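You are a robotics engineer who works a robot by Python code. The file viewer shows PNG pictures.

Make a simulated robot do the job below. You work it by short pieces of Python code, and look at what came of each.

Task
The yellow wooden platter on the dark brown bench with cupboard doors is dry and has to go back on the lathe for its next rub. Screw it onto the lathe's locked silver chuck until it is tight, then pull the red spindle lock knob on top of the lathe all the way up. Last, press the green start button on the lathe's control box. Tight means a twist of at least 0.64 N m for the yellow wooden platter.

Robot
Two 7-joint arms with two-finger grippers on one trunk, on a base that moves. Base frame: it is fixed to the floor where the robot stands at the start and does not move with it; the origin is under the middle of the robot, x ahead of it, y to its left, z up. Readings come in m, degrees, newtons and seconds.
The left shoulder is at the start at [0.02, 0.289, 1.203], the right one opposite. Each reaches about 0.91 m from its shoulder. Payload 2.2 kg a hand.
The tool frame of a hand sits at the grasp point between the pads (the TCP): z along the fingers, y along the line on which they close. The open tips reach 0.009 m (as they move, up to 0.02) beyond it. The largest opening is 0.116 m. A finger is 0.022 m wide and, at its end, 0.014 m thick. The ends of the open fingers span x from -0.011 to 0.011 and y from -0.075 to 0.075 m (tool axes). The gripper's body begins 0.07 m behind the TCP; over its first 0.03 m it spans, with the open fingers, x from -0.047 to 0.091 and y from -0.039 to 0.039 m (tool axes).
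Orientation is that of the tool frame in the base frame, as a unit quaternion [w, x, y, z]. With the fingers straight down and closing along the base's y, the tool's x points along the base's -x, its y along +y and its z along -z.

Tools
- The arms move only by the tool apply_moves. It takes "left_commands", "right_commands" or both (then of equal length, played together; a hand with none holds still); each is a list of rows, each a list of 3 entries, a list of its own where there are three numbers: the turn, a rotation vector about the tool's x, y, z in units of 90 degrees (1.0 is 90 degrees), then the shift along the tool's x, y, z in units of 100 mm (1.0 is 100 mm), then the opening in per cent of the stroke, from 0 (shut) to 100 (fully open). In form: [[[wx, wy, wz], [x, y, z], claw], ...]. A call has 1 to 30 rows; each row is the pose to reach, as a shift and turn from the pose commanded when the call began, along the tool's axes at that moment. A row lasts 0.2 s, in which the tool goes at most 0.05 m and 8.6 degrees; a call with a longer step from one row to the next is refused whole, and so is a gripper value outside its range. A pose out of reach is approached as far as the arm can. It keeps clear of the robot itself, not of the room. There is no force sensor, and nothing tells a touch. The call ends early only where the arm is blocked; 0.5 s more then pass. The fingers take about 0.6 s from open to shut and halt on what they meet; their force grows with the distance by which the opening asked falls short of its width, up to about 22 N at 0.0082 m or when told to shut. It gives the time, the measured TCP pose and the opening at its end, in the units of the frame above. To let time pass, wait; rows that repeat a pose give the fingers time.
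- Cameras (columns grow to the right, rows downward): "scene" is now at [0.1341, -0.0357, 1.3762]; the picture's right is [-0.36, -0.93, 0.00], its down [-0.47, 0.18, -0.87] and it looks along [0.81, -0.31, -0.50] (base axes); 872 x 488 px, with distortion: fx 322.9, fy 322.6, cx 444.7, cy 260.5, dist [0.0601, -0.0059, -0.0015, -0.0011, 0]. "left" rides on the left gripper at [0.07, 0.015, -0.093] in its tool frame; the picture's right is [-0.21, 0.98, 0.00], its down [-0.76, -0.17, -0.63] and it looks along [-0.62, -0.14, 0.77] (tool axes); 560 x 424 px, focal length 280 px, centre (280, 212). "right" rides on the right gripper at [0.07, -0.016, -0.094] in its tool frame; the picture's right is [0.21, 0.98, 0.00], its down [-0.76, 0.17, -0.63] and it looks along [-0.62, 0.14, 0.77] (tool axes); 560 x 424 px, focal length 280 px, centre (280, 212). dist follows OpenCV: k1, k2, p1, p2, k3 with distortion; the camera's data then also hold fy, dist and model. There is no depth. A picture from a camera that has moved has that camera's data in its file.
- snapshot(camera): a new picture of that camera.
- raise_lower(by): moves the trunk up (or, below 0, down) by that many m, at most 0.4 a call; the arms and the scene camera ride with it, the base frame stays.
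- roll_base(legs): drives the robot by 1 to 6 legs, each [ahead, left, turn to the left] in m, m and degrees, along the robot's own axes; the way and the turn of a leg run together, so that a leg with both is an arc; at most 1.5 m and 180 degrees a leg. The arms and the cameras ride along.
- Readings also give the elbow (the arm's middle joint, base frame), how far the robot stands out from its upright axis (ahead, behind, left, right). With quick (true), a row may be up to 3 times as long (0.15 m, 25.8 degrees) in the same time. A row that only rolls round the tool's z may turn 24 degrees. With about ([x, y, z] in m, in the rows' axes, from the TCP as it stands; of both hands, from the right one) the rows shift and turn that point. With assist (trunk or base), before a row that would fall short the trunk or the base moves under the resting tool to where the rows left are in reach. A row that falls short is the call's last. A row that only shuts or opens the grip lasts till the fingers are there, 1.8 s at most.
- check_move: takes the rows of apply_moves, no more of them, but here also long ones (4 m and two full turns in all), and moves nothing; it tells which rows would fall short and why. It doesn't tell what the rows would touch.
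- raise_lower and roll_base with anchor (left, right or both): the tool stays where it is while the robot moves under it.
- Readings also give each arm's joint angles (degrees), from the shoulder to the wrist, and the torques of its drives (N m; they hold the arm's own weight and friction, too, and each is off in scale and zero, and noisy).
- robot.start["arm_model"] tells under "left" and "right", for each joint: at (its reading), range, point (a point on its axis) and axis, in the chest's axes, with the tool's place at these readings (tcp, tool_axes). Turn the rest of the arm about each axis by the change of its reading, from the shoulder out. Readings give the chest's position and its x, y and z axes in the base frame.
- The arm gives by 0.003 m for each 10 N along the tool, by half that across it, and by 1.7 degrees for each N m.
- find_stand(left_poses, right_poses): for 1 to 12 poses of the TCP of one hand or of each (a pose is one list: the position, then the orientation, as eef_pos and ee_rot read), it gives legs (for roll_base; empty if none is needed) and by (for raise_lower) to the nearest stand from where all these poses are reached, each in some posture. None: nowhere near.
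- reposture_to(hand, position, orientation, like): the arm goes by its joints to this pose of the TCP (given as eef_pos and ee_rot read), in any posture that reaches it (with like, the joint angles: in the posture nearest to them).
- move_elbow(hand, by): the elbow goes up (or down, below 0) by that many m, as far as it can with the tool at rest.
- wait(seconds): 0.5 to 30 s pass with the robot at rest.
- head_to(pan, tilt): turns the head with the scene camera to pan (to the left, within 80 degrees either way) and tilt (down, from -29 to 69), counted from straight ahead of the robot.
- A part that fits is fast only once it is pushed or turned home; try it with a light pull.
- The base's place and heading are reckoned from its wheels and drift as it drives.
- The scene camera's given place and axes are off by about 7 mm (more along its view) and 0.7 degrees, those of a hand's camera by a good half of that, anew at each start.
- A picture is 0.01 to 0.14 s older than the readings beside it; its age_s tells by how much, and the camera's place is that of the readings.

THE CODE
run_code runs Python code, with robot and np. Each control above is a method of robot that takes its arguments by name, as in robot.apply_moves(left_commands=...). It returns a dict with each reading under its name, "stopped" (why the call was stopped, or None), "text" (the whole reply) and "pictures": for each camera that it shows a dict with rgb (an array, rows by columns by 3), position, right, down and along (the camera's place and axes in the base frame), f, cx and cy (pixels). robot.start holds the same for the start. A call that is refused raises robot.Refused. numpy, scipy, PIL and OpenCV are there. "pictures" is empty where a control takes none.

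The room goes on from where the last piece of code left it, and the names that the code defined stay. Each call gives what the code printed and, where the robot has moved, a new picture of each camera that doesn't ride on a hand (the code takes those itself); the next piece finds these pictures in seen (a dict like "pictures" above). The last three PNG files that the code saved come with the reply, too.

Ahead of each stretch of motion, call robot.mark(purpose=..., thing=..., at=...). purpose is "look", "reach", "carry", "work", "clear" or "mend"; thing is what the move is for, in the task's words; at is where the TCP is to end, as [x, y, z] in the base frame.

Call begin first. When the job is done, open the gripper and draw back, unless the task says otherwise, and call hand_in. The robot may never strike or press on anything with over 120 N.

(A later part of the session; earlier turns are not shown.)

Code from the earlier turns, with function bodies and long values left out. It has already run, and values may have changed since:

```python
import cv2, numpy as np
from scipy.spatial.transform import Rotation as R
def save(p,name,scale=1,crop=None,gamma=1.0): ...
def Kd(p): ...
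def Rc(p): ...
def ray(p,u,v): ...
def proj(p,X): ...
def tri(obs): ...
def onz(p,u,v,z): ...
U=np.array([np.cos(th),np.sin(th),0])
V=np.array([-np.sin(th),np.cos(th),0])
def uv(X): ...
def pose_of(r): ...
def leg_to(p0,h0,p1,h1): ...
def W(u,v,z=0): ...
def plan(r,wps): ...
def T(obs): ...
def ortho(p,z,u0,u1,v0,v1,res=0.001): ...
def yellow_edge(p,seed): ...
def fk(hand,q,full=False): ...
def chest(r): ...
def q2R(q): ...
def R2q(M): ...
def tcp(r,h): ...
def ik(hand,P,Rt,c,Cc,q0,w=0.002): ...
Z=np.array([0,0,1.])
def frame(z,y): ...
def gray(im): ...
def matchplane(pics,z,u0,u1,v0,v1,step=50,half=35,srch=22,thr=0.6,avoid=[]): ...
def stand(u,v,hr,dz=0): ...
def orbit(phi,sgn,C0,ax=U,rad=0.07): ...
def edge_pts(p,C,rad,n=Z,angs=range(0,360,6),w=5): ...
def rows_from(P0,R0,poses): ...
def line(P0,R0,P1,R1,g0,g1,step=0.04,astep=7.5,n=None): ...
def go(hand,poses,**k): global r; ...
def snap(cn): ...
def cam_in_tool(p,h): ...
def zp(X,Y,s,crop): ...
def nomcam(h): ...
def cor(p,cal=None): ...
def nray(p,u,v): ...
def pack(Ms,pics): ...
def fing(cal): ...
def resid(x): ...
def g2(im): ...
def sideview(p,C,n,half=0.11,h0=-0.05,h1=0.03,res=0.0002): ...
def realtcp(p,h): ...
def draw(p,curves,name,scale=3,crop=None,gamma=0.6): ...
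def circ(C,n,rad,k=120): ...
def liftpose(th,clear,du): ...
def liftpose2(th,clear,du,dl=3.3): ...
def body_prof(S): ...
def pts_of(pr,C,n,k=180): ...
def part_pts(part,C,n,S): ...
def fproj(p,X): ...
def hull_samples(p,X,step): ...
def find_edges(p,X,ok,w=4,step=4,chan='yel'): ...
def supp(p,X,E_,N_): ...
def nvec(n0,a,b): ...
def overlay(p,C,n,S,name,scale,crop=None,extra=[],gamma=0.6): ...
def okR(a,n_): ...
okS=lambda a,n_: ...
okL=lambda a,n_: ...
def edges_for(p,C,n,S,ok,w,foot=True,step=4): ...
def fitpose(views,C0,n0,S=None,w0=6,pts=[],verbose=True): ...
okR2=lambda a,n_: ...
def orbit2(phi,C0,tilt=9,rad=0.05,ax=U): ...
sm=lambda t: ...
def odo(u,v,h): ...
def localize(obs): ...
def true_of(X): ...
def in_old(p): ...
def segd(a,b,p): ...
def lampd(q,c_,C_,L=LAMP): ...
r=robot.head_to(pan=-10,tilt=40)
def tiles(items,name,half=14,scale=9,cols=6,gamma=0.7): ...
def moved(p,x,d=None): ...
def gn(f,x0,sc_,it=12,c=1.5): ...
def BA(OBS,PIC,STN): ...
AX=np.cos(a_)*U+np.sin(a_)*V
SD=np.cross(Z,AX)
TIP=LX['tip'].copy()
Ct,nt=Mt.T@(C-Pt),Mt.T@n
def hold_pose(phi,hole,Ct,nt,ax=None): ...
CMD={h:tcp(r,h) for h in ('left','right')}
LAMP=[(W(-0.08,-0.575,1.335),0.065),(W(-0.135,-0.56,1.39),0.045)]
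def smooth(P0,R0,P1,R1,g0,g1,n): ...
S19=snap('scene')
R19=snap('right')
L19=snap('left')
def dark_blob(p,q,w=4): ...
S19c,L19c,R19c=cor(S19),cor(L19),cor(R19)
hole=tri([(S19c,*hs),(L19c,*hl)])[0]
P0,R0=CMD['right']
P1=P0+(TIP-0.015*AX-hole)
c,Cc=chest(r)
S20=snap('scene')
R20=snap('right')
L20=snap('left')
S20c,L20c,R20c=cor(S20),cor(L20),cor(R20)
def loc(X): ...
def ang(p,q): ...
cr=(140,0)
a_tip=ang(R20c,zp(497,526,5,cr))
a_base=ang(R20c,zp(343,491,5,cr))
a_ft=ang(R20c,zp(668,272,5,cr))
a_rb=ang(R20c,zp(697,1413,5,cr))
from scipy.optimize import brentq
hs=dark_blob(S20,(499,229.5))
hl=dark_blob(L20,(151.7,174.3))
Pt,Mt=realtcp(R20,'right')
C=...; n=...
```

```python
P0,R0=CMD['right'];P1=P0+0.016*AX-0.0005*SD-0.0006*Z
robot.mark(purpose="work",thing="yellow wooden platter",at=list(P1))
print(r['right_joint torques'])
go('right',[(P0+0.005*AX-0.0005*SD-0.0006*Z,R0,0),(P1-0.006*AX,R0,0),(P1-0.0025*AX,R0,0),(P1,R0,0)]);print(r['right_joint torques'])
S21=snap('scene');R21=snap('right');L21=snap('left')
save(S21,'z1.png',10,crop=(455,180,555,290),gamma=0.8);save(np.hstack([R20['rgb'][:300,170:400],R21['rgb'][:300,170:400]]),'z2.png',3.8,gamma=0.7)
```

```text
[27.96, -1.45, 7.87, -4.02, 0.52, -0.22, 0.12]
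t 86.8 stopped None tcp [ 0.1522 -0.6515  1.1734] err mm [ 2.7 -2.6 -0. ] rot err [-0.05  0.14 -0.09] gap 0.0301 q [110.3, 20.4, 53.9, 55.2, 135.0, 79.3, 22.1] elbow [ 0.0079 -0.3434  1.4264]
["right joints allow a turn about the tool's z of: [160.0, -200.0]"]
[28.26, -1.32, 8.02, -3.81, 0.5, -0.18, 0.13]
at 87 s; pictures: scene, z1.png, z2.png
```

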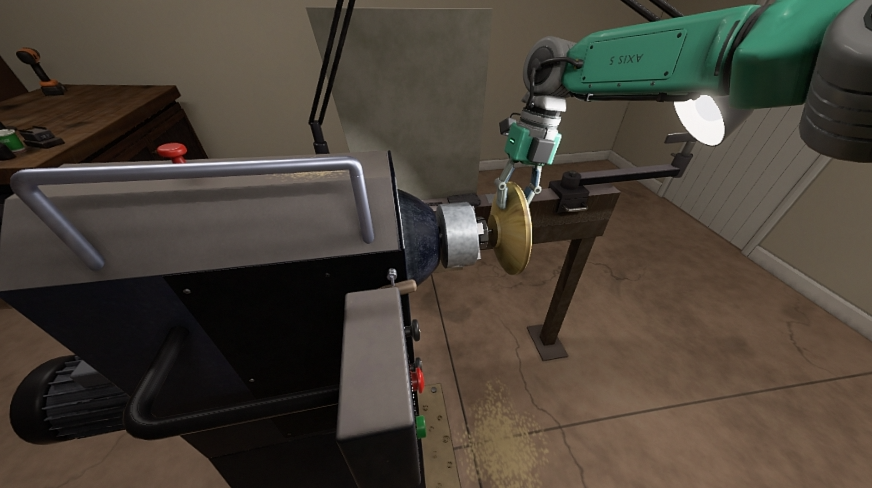

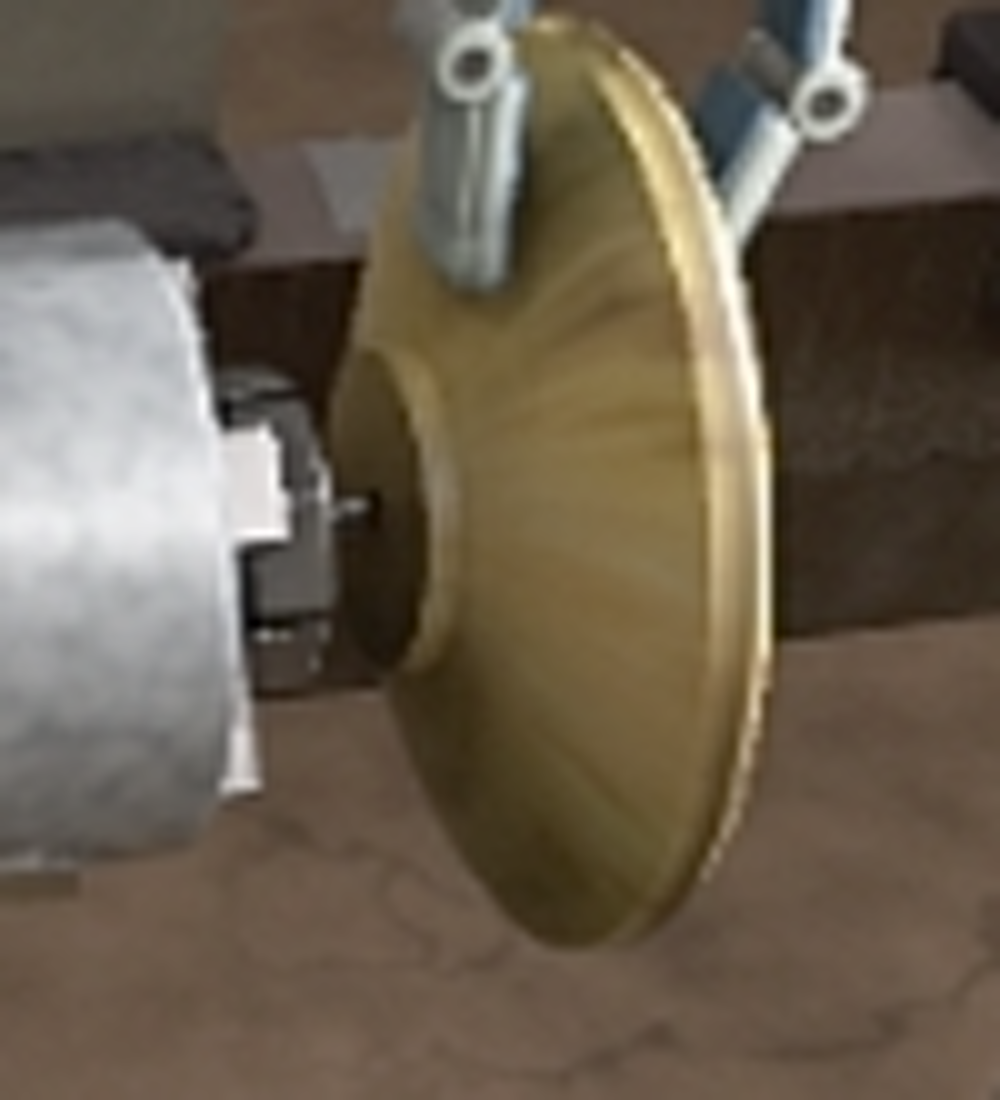

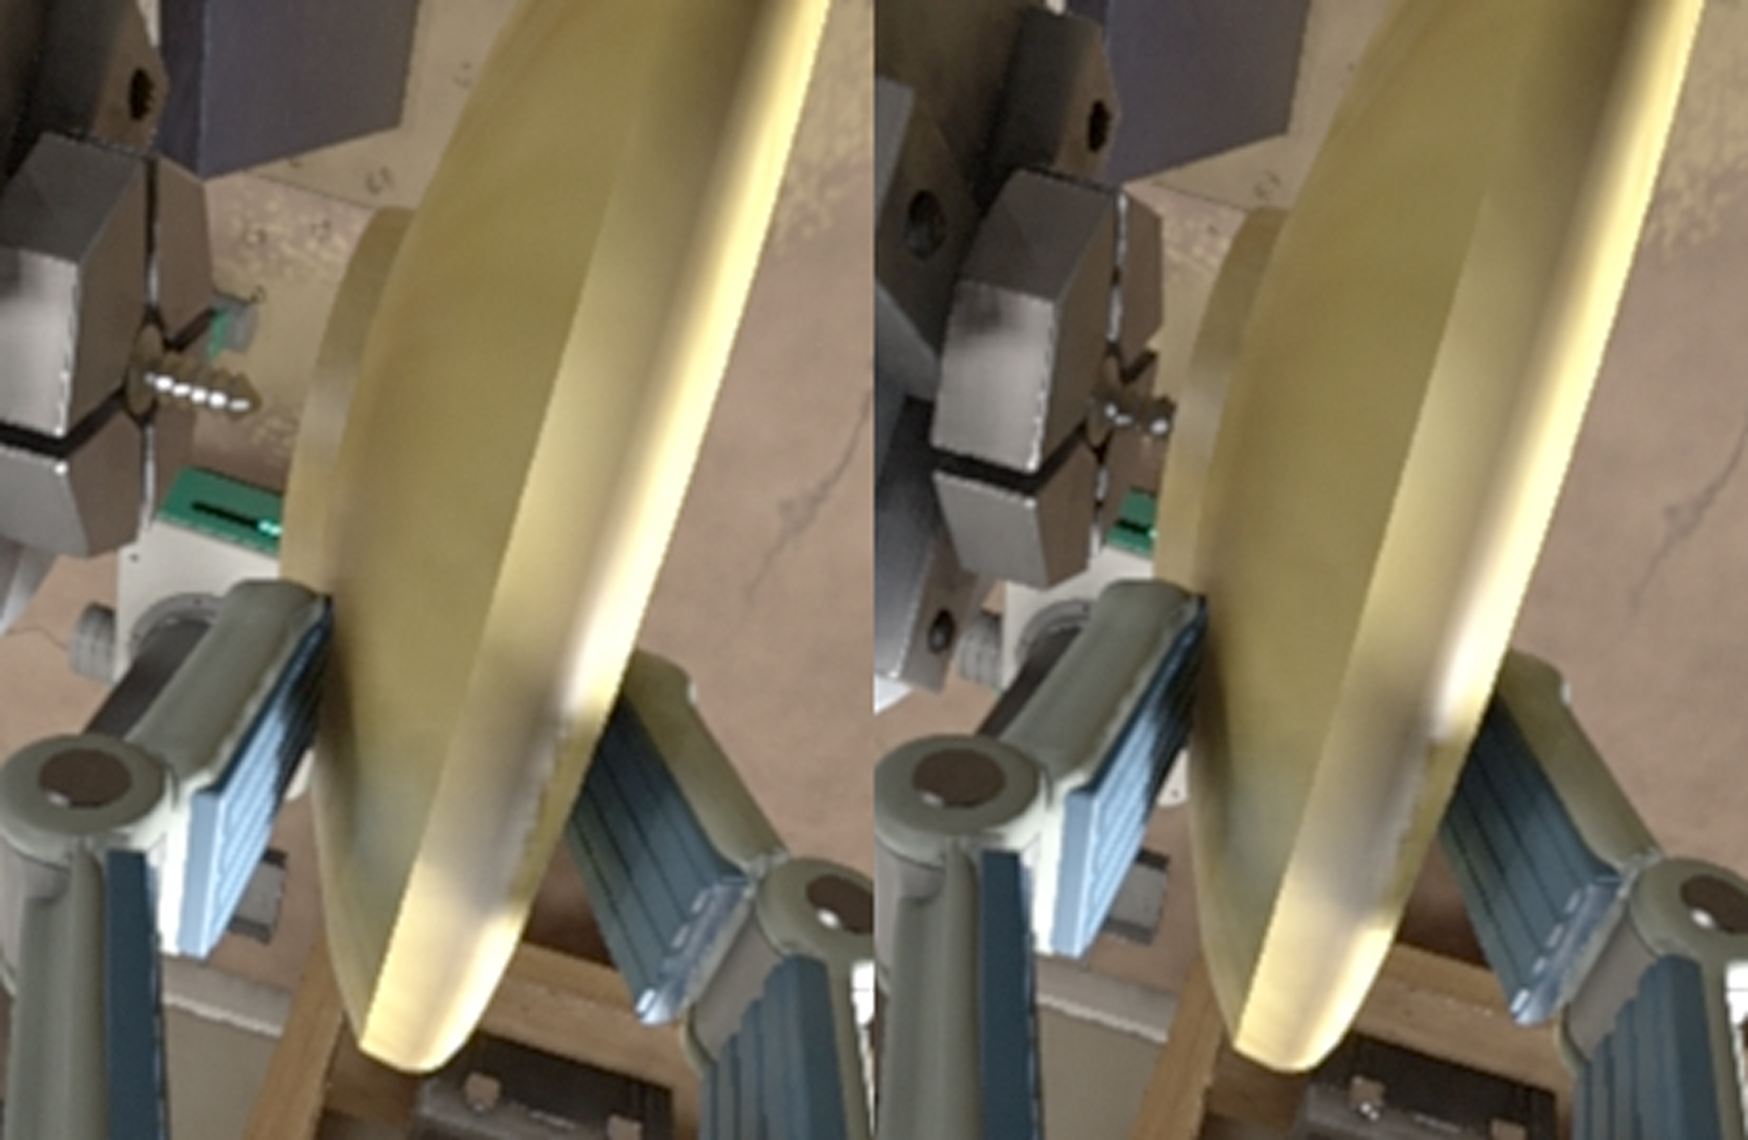

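```python
def jac(hand,rr,point):
    q=np.array(rr[hand+'_joint angles']);c,Cc=chest(rr);P,M=fk(hand,q);loc_=M.T@(Cc.T@(point-c)-P);J=[]
    for i in range(7):
        dq=q.copy();dq[i]+=0.01;P2,M2=fk(hand,dq)
        J.append(np.r_[Cc@(P2+M2@loc_-P-M@loc_),Cc@R.from_matrix(M2@M.T).as_rotvec()]/np.radians(0.01))
    return np.array(J)
def wrench(rr,ref,point,hand='right'):
    d=np.array(rr[hand+'_joint torques'])-np.array(ref[hand+'_joint torques']);J=jac(hand,rr,point);w=1/np.array([.5,.5,.3,.3,.05,.05,.03])
    F=np.linalg.lstsq(J[:,:3]*w[:,None],d*w,rcond=None)[0];return np.array([F@AX,F@SD,F[2]]).round(1),d.round(2)
rfree=r
P0,R0=CMD['right']
go('right',[(P0+0.002*AX,R0,0),(P0+0.004*AX,R0,0)]);print(wrench(r,rfree,TIP))
S22=snap('scene');R22=snap('right')
save(np.hstack([R21['rgb'][:300,170:400],R22['rgb'][:300,170:400]]),'z2.png',3.8,gamma=0.7)
```

```text
t 87.5 stopped None tcp [ 0.1551 -0.6515  1.1726] err mm [ 1.6 -2.5 -0.8] rot err [0.05 0.1  0.01] gap 0.0301 q [110.1, 19.9, 53.9, 54.8, 135.0, 79.5, 22.2] elbow [ 0.0143 -0.3454  1.4284]
["right joints allow a turn about the tool's z of: [160.0, -200.0]"]
(array([ 0.5, -0.1,  0.3]), array([ 0.08, -0.02, -0.01, -0.24,  0.14, -0.09, -0.08]))
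at 87 s; pictures: scene, z2.png
```

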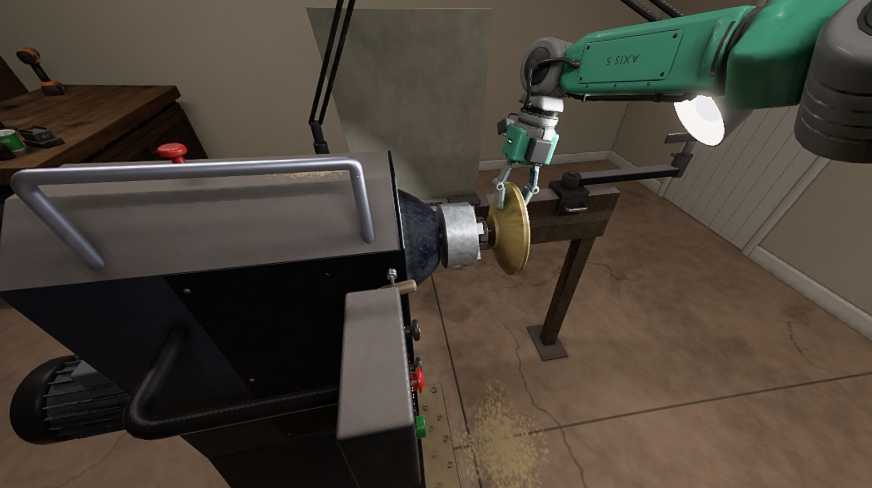

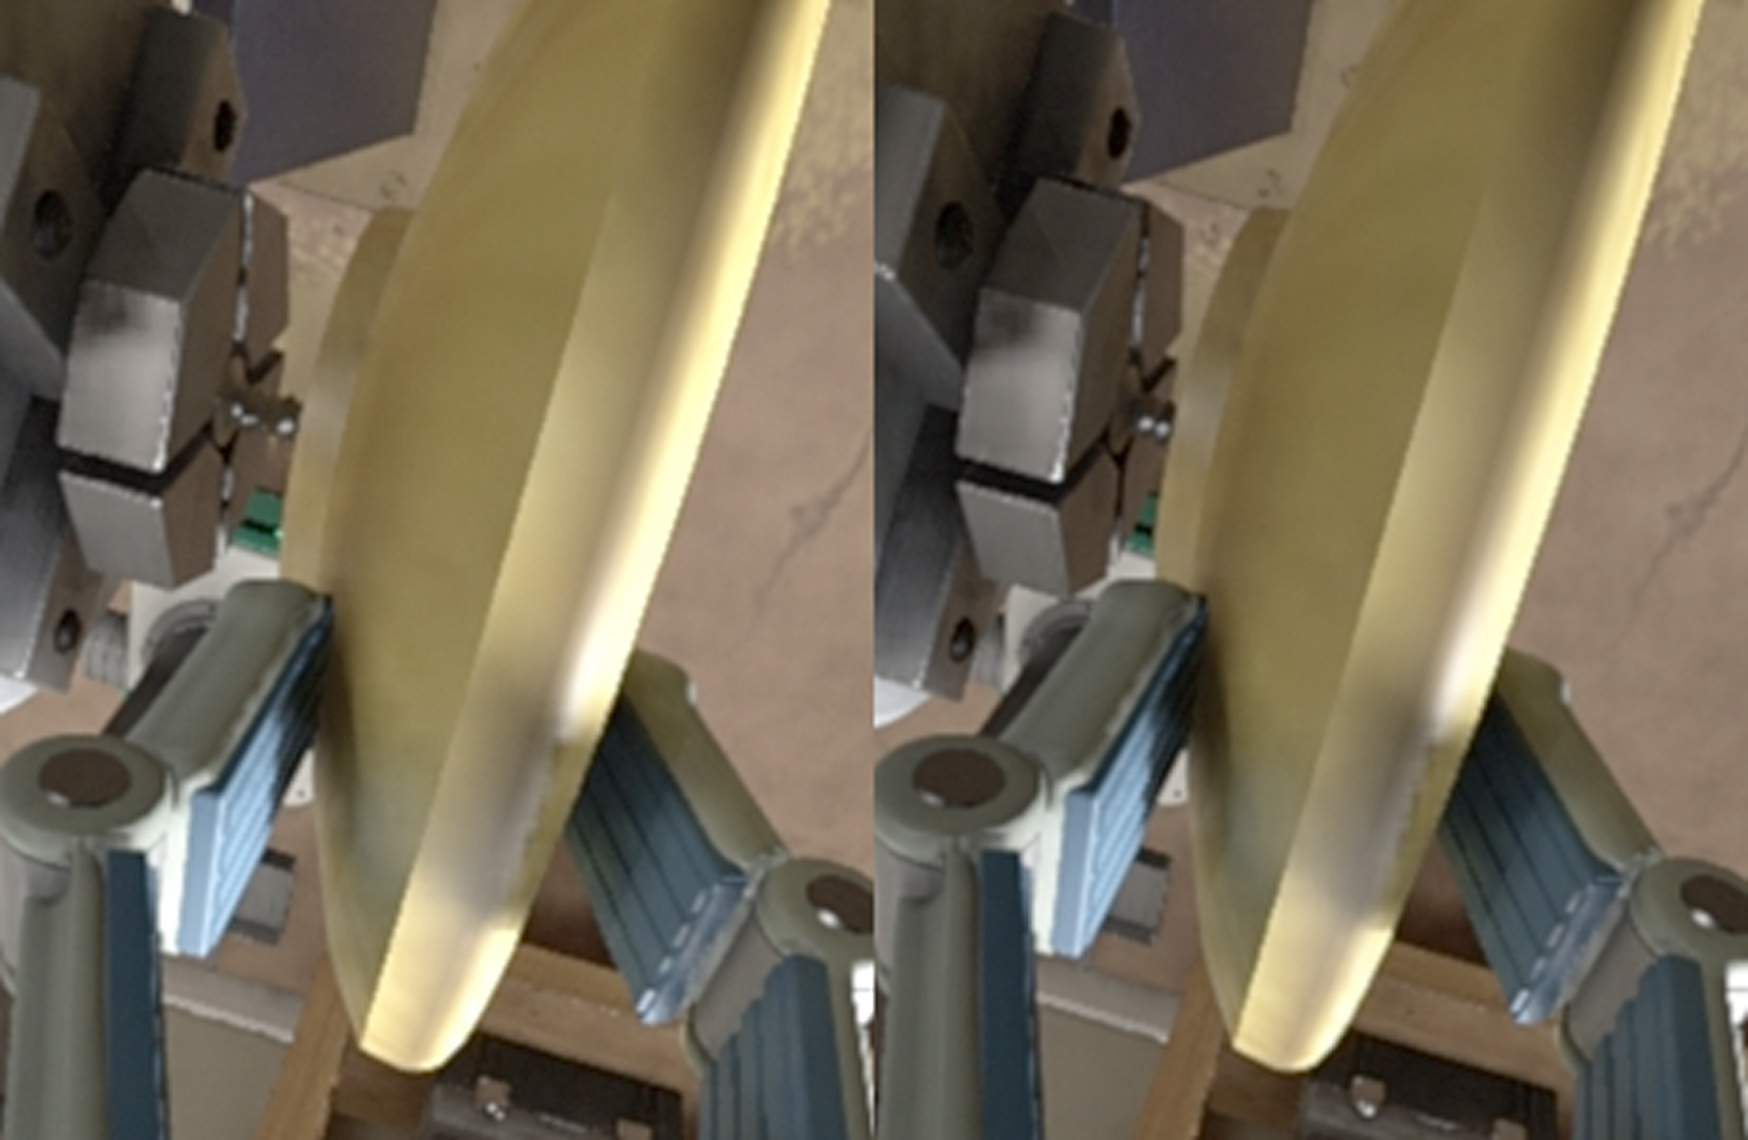

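```python
P0,R0=CMD['right']
go('right',[(P0+0.002*AX,R0,0),(P0+0.004*AX,R0,0)]);print(wrench(r,rfree,TIP))
S23=snap('scene');R23=snap('right')
save(np.hstack([R22['rgb'][:300,170:400],R23['rgb'][:300,170:400]]),'z2.png',3.8,gamma=0.7)
```

```text
t 88.1 stopped None tcp [ 0.1592 -0.6507  1.1745] err mm [ 1.6 -1.7  1.1] rot err [ 0.01 -0.01 -0.08] gap 0.0296 q [110.2, 19.7, 54.0, 55.1, 135.0, 79.3, 22.7] elbow [ 0.0117 -0.3448  1.4284]
["right joints allow a turn about the tool's z of: [160.0, -200.0]"]
(array([0. , 0.1, 1.1]), array([ 0.84, -0.49, -0.09, -0.48,  0.09,  0.  , -0.06]))
at 88 s; pictures: scene, z2.png
```

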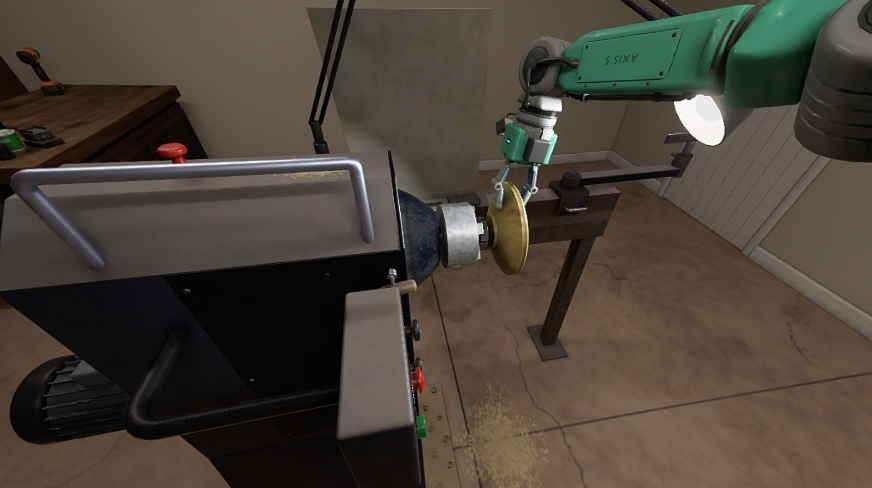

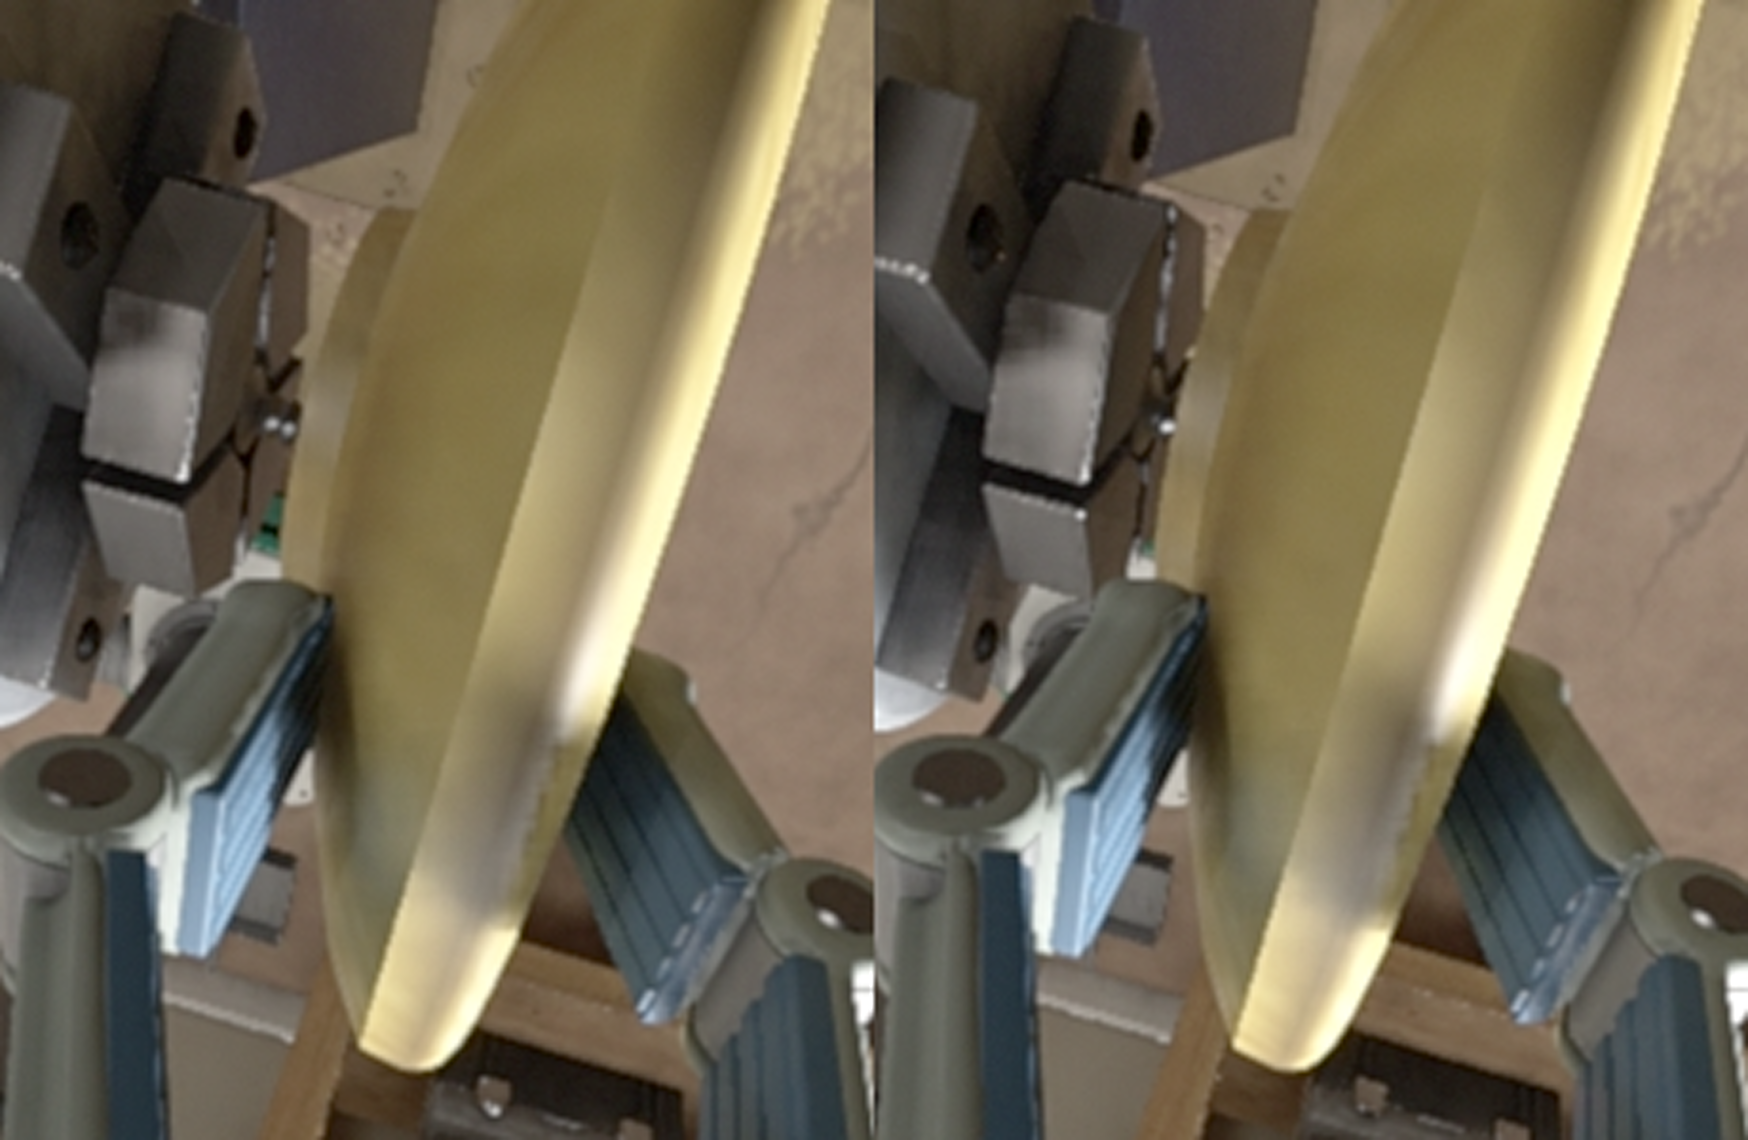

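```python
P0,R0=CMD['right']
go('right',[(P0+0.002*AX,R0,0),(P0+0.004*AX,R0,0)]);print(wrench(r,rfree,TIP))
S24=snap('scene');R24=snap('right')
save(np.hstack([R23['rgb'][:300,170:400],R24['rgb'][:300,170:400]]),'z2.png',3.8,gamma=0.7)
```

```text
t 89.0 stopped None tcp [ 0.1652 -0.6512  1.1746] err mm [ 3.6 -2.   1.2] rot err [-0.05  0.15  0.01] gap 0.0293 q [110.3, 19.3, 54.1, 55.1, 135.1, 79.2, 23.0] elbow [ 0.0155 -0.3465  1.4283]
["right joints allow a turn about the tool's z of: [160.0, -200.0]"]
(array([-0.7,  0.4, -1.8]), array([-1.99,  1.58, -0.79, -0.15, -0.23,  0.2 , -0.11]))
at 89 s; pictures: scene, z2.png
```

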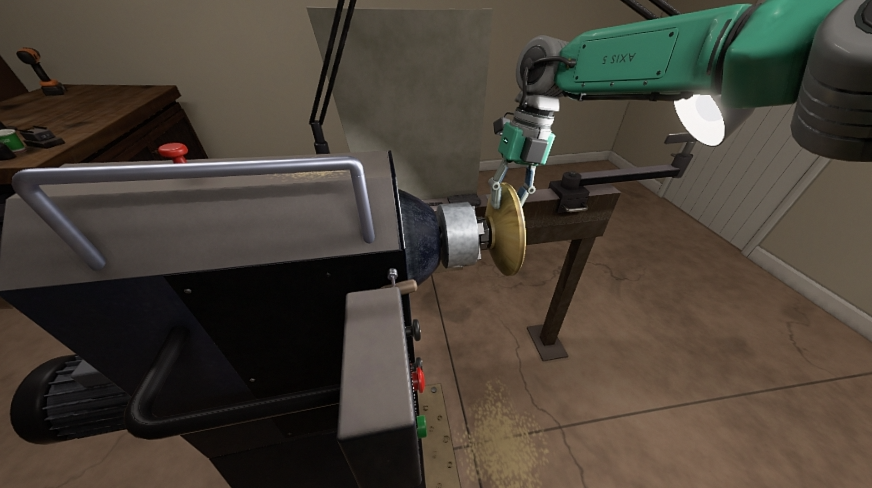

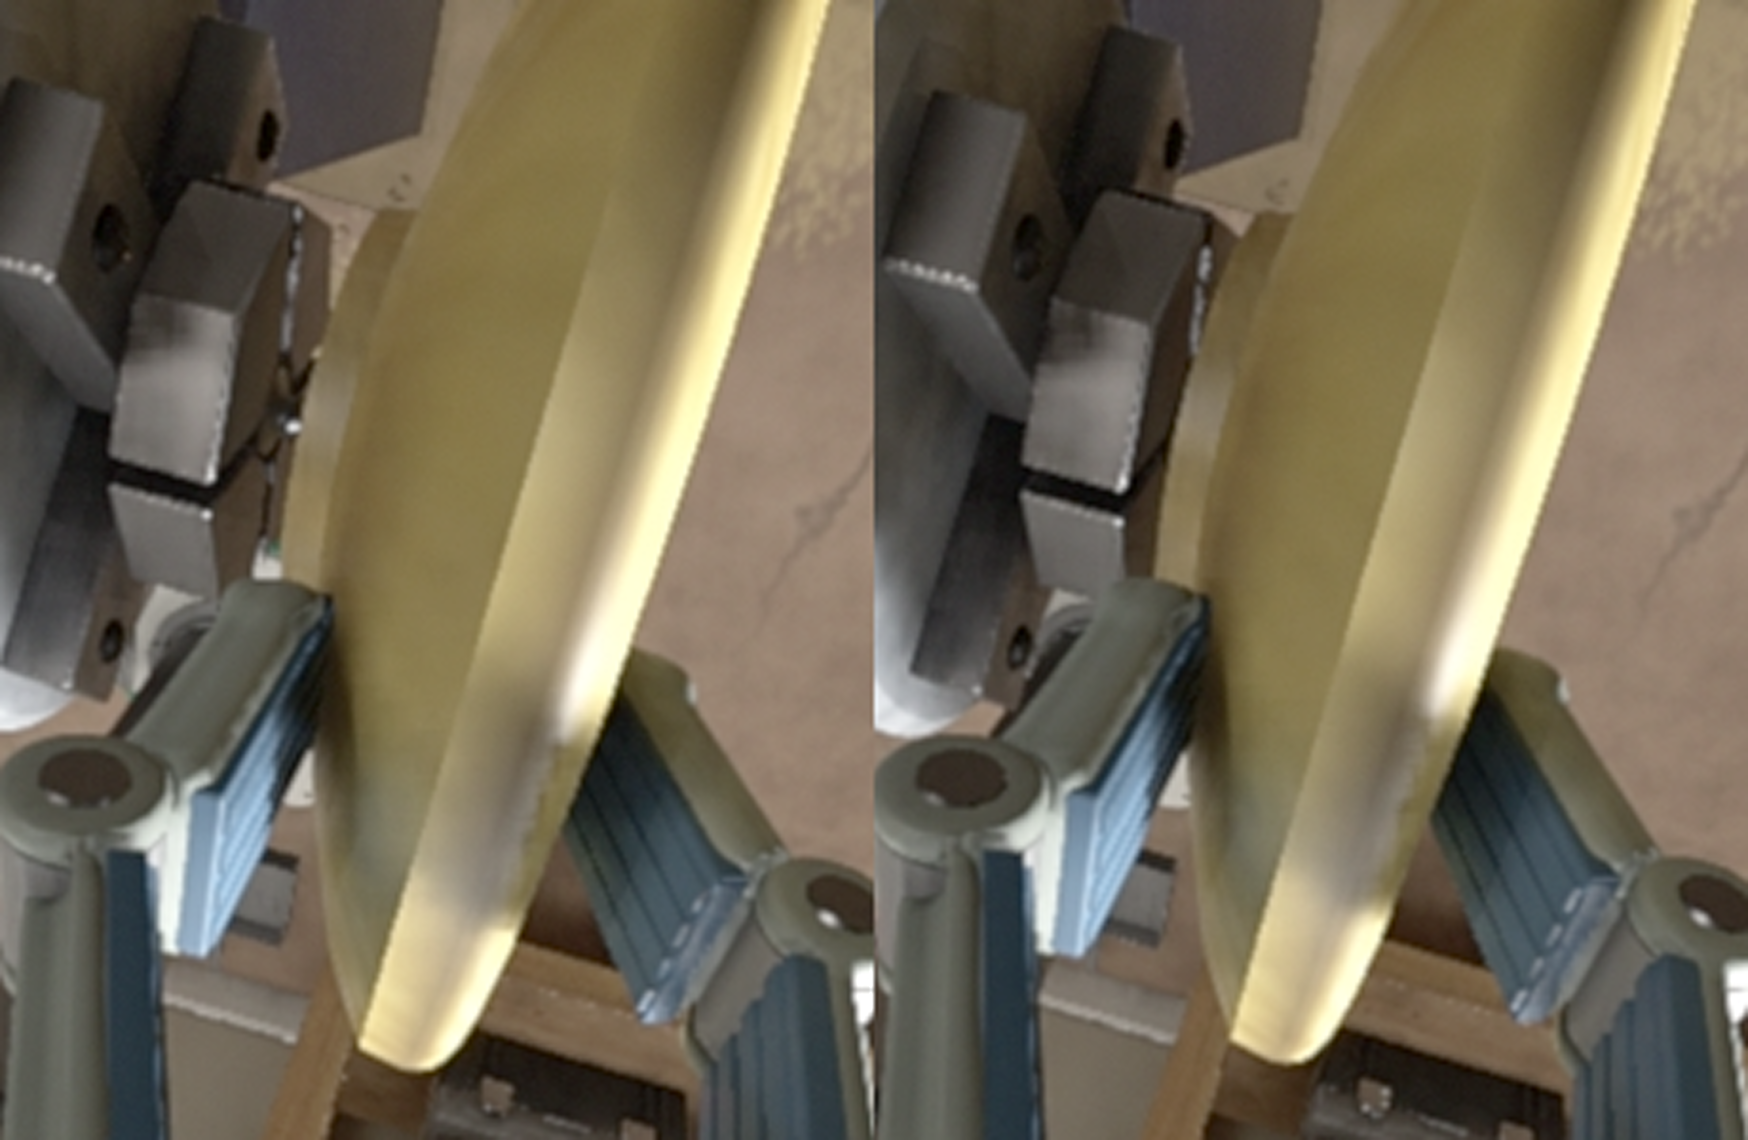

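```python
bias=0.0022*U-0.0023*V-0.0002*Z
CMD['right']=(CMD['right'][0]+bias,CMD['right'][1])
R24c,S24c=cor(R24),cor(S24);L24=snap('left');L24c=cor(L24)
def axial(p,q,rad):
    # axial coordinate where the pixel's ray meets a cylinder about the screw axis (near side)
    o,d=ray(p,*q);o=loc(o)/1000;d=np.array([d@AX,d@SD,d[2]]);A=d[1:]@d[1:];B=o[1:]@d[1:];C_=o[1:]@o[1:]-rad**2
    t=(-B-np.sqrt(max(B*B-A*C_,0)))/A;return (o+t*d)*1000
print('jaw corner',loc(tri([(R20c,*zp(234,570,5,(140,0))),(R19c,*zp(303,606,10,(180,20))),(S20c,*zp(392,595,12,(455,180)))])[0]))
print('foot edge',axial(R24c,zp(1178-874,420,3.8,(170,0)),0.033),'jaw corner',axial(R24c,zp(1128-874,490,3.8,(170,0)),0.029))
Pt,Mt=realtcp(R24,'right')
C,n=fitpose([(R24c,lambda a,n_: okR2(a,n_) and not(n_[0]<0 and 50<a[1]<160),False,True),(S24c,lambda a,n_: a[1]>206 and (n_[0]>0 or a[1]>255),False,False),(L24c,lambda a,n_: a[1]<195 and a[0]<152,False,False)],TIP+0.014*AX,-AX)
print(loc(C),np.degrees([n@SD,n[2]]),Mt.T@(C-Pt),Mt.T@n)
AXP=TIP+0.0008*SD+0.0003*Z
def rot_ax(deg): return R.from_rotvec(AX*np.radians(deg)).as_matrix()
print('check sense',rot_ax(90)@SD)
P0,R0=CMD['right'];G0=P0+0.019*R0[:,2];print('grip',loc(G0))
def crank(G0,R0,a,ah,feed,g=0):
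    M=rot_ax(ah)@R0;G=AXP+rot_ax(a)@(G0-AXP)+feed*AX;return (G-0.019*M[:,2],M,g)
ps=[crank(G0,R0,a,ah,0.0015+0.0033*a/360) for a,ah in [(3,3),(8,7),(15,9),(23,10),(31,10),(39,9),(47,8),(55,7),(62,6),(66,6)]]
print(robot.check_move(right_commands=rows_from(P0,R0,ps))['text'])
c,Cc=chest(r);q=r['right_joint angles']
for p_ in ps[1::2]:
    q,e1,e2=ik('right',p_[0],p_[1],c,Cc,q);print(q,e1,round(lampd(q,c,Cc,LAMP),3))
save(R24,'z1.png',8,crop=(190,30,310,180),gamma=0.6);save(S24,'z2.png',10,crop=(455,180,555,290),gamma=0.7)
```

```text
jaw corner [23.2832  9.8481 15.6279]
foot edge [ 13.4019 -11.6743  30.866 ] jaw corner [19.8352  1.7465 28.9474]
hole [ 0.1967 -0.6534  1.1015] n [-0.9999  0.0111  0.0132] res 0.33 [66, 36, 32]
[12.7824  1.3093  0.4515] [-0.5145  0.7583] [ 0.0073 -0.0162  0.0779] [ 0.0068  0.978  -0.2083]
check sense [-0.  0.  1.]
grip [-16.4165   4.372   53.6261]
right hand would fall short: row 4, 5, 6, 7, 8, 9, 10 (row 4: the arm is stretched; short by 0.008 m and 1.0 degrees; no clear posture reaches the last pose from here; it does with the base 0.1 m ahead and 0.0 to the left; it does with the tool turned by [-2.0, -29.0, -8.0] degrees about the base axes; with assist the robot looks for a place from which the rows are in reach)
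[103.3  11.2  55.3  34.2 138.1  92.9  16.4] 0.0 0.054
[ 96.6   1.6  52.2  10.3 141.  103.    8.2] 0.0047 0.075
[ 96.3   1.5  50.1  10.2 142.7 100.2   7.7] 0.0092 0.075
[ 95.7   1.4  49.7  10.2 142.8  97.1   7.1] 0.0105 0.075
[ 95.1   1.4  49.2  10.2 143.   95.3   6.7] 0.0113 0.074
at 89 s; pictures: scene, z1.png, z2.png
```

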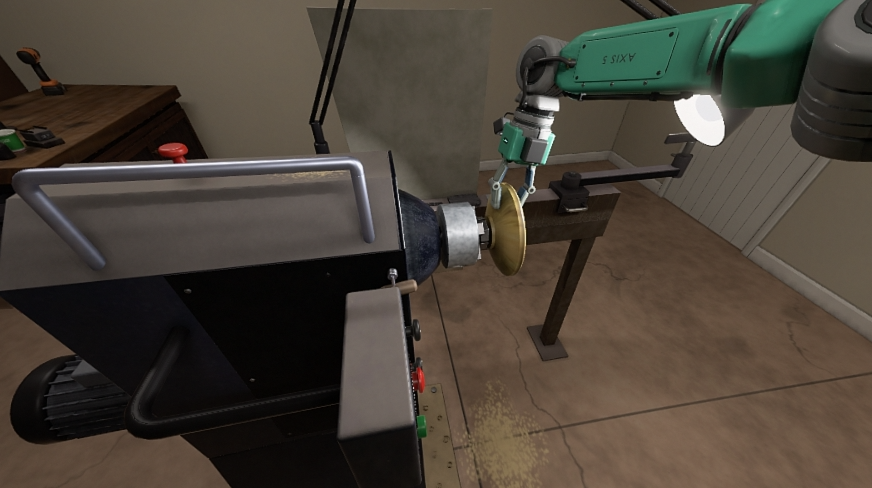

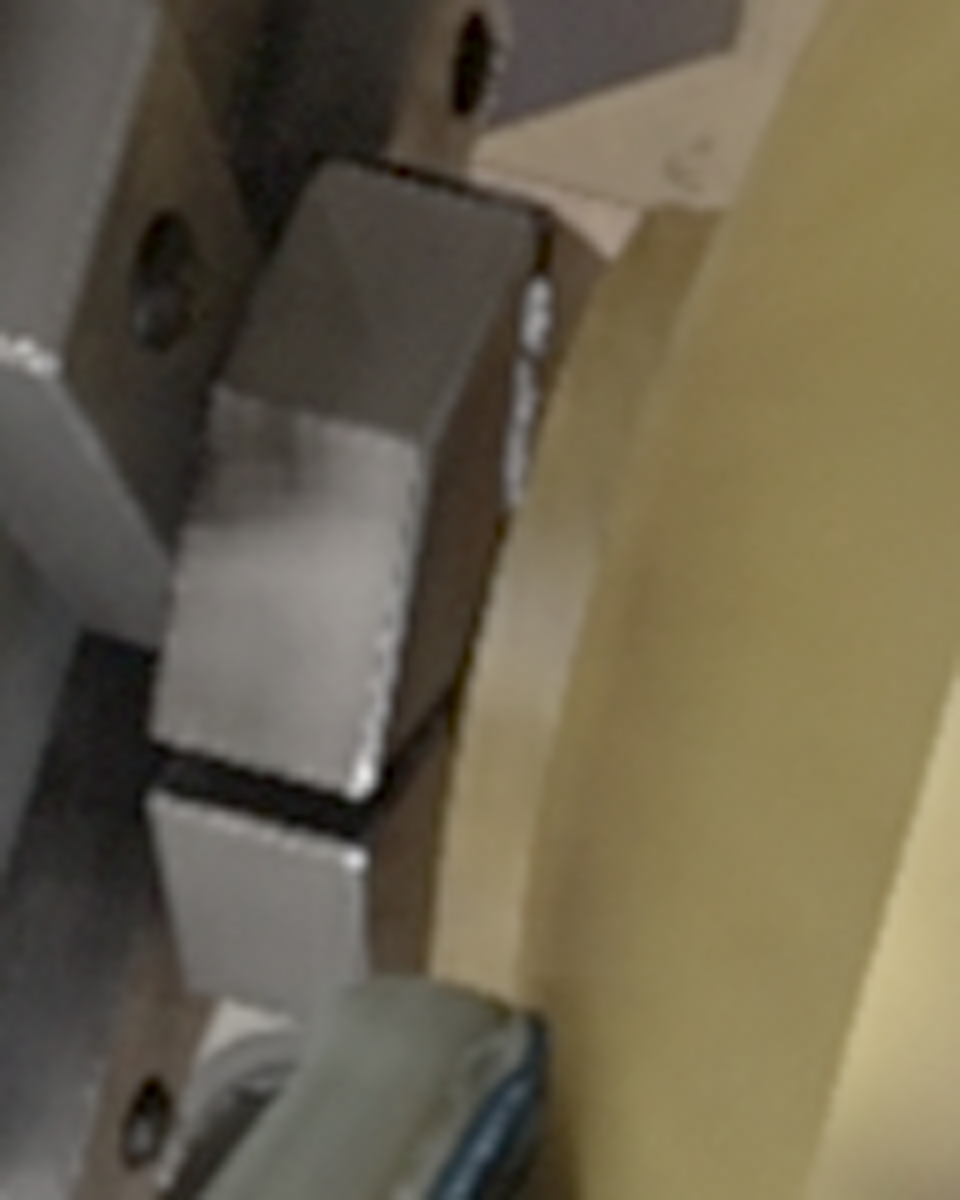

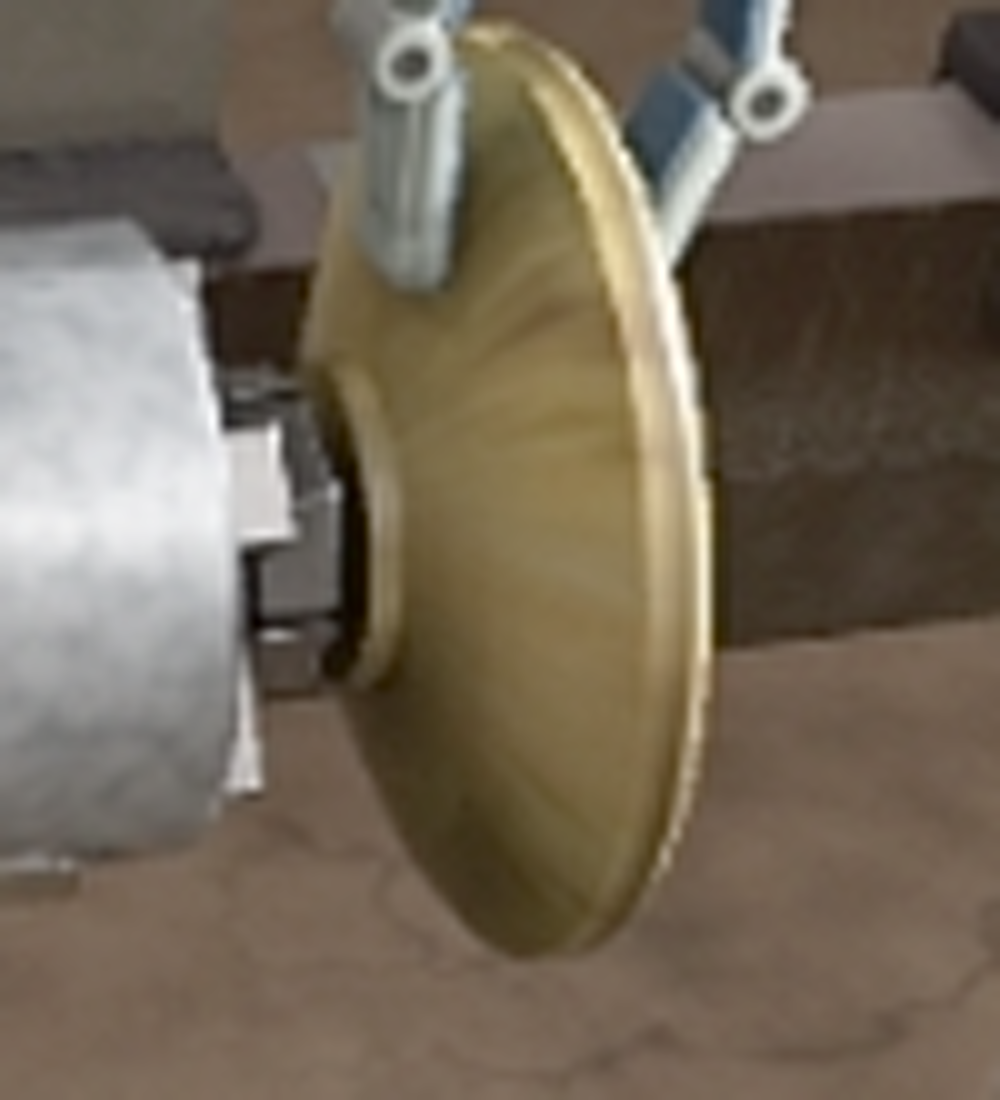

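```python
ps=[crank(G0,R0,a,ah,0.001+0.0033*a/360) for a,ah in [(3,3),(8,6),(15,6),(23,5),(31,4),(39,2.5),(47,1.5),(55,0.5),(62,0),(66,0)]]
ck=robot.check_move(right_commands=rows_from(P0,R0,ps))['text'];print(ck)
if 'every row' in ck:
    robot.mark(purpose="work",thing="yellow wooden platter",at=list(ps[-1][0]))
    go('right',ps);print(r['right_joint torques'])
    S25=snap('scene');R25=snap('right');L25=snap('left')
    save(R25,'z1.png',2.5,gamma=0.6);save(np.hstack([S24['rgb'][160:290,455:565],S25['rgb'][160:290,455:565]]),'z2.png',8,gamma=0.7)
```

```text
every row is in reach
t 91.2 stopped None tcp [ 0.163  -0.7046  1.1556] err mm [-1.3 -2.3 10.7] rot err [0.36 0.2  0.91] gap 0.0296 q [96.9, 3.2, 55.7, 13.8, 136.7, 92.6, 8.3] elbow [ 0.1144 -0.3777  1.3481]
["right joints allow a turn about the tool's z of: [10.0, 0.0]"]
[18.98, -1.83, 1.51, 0.51, -0.01, 0.51, -0.4]
at 91 s; pictures: scene, z1.png, z2.png
```

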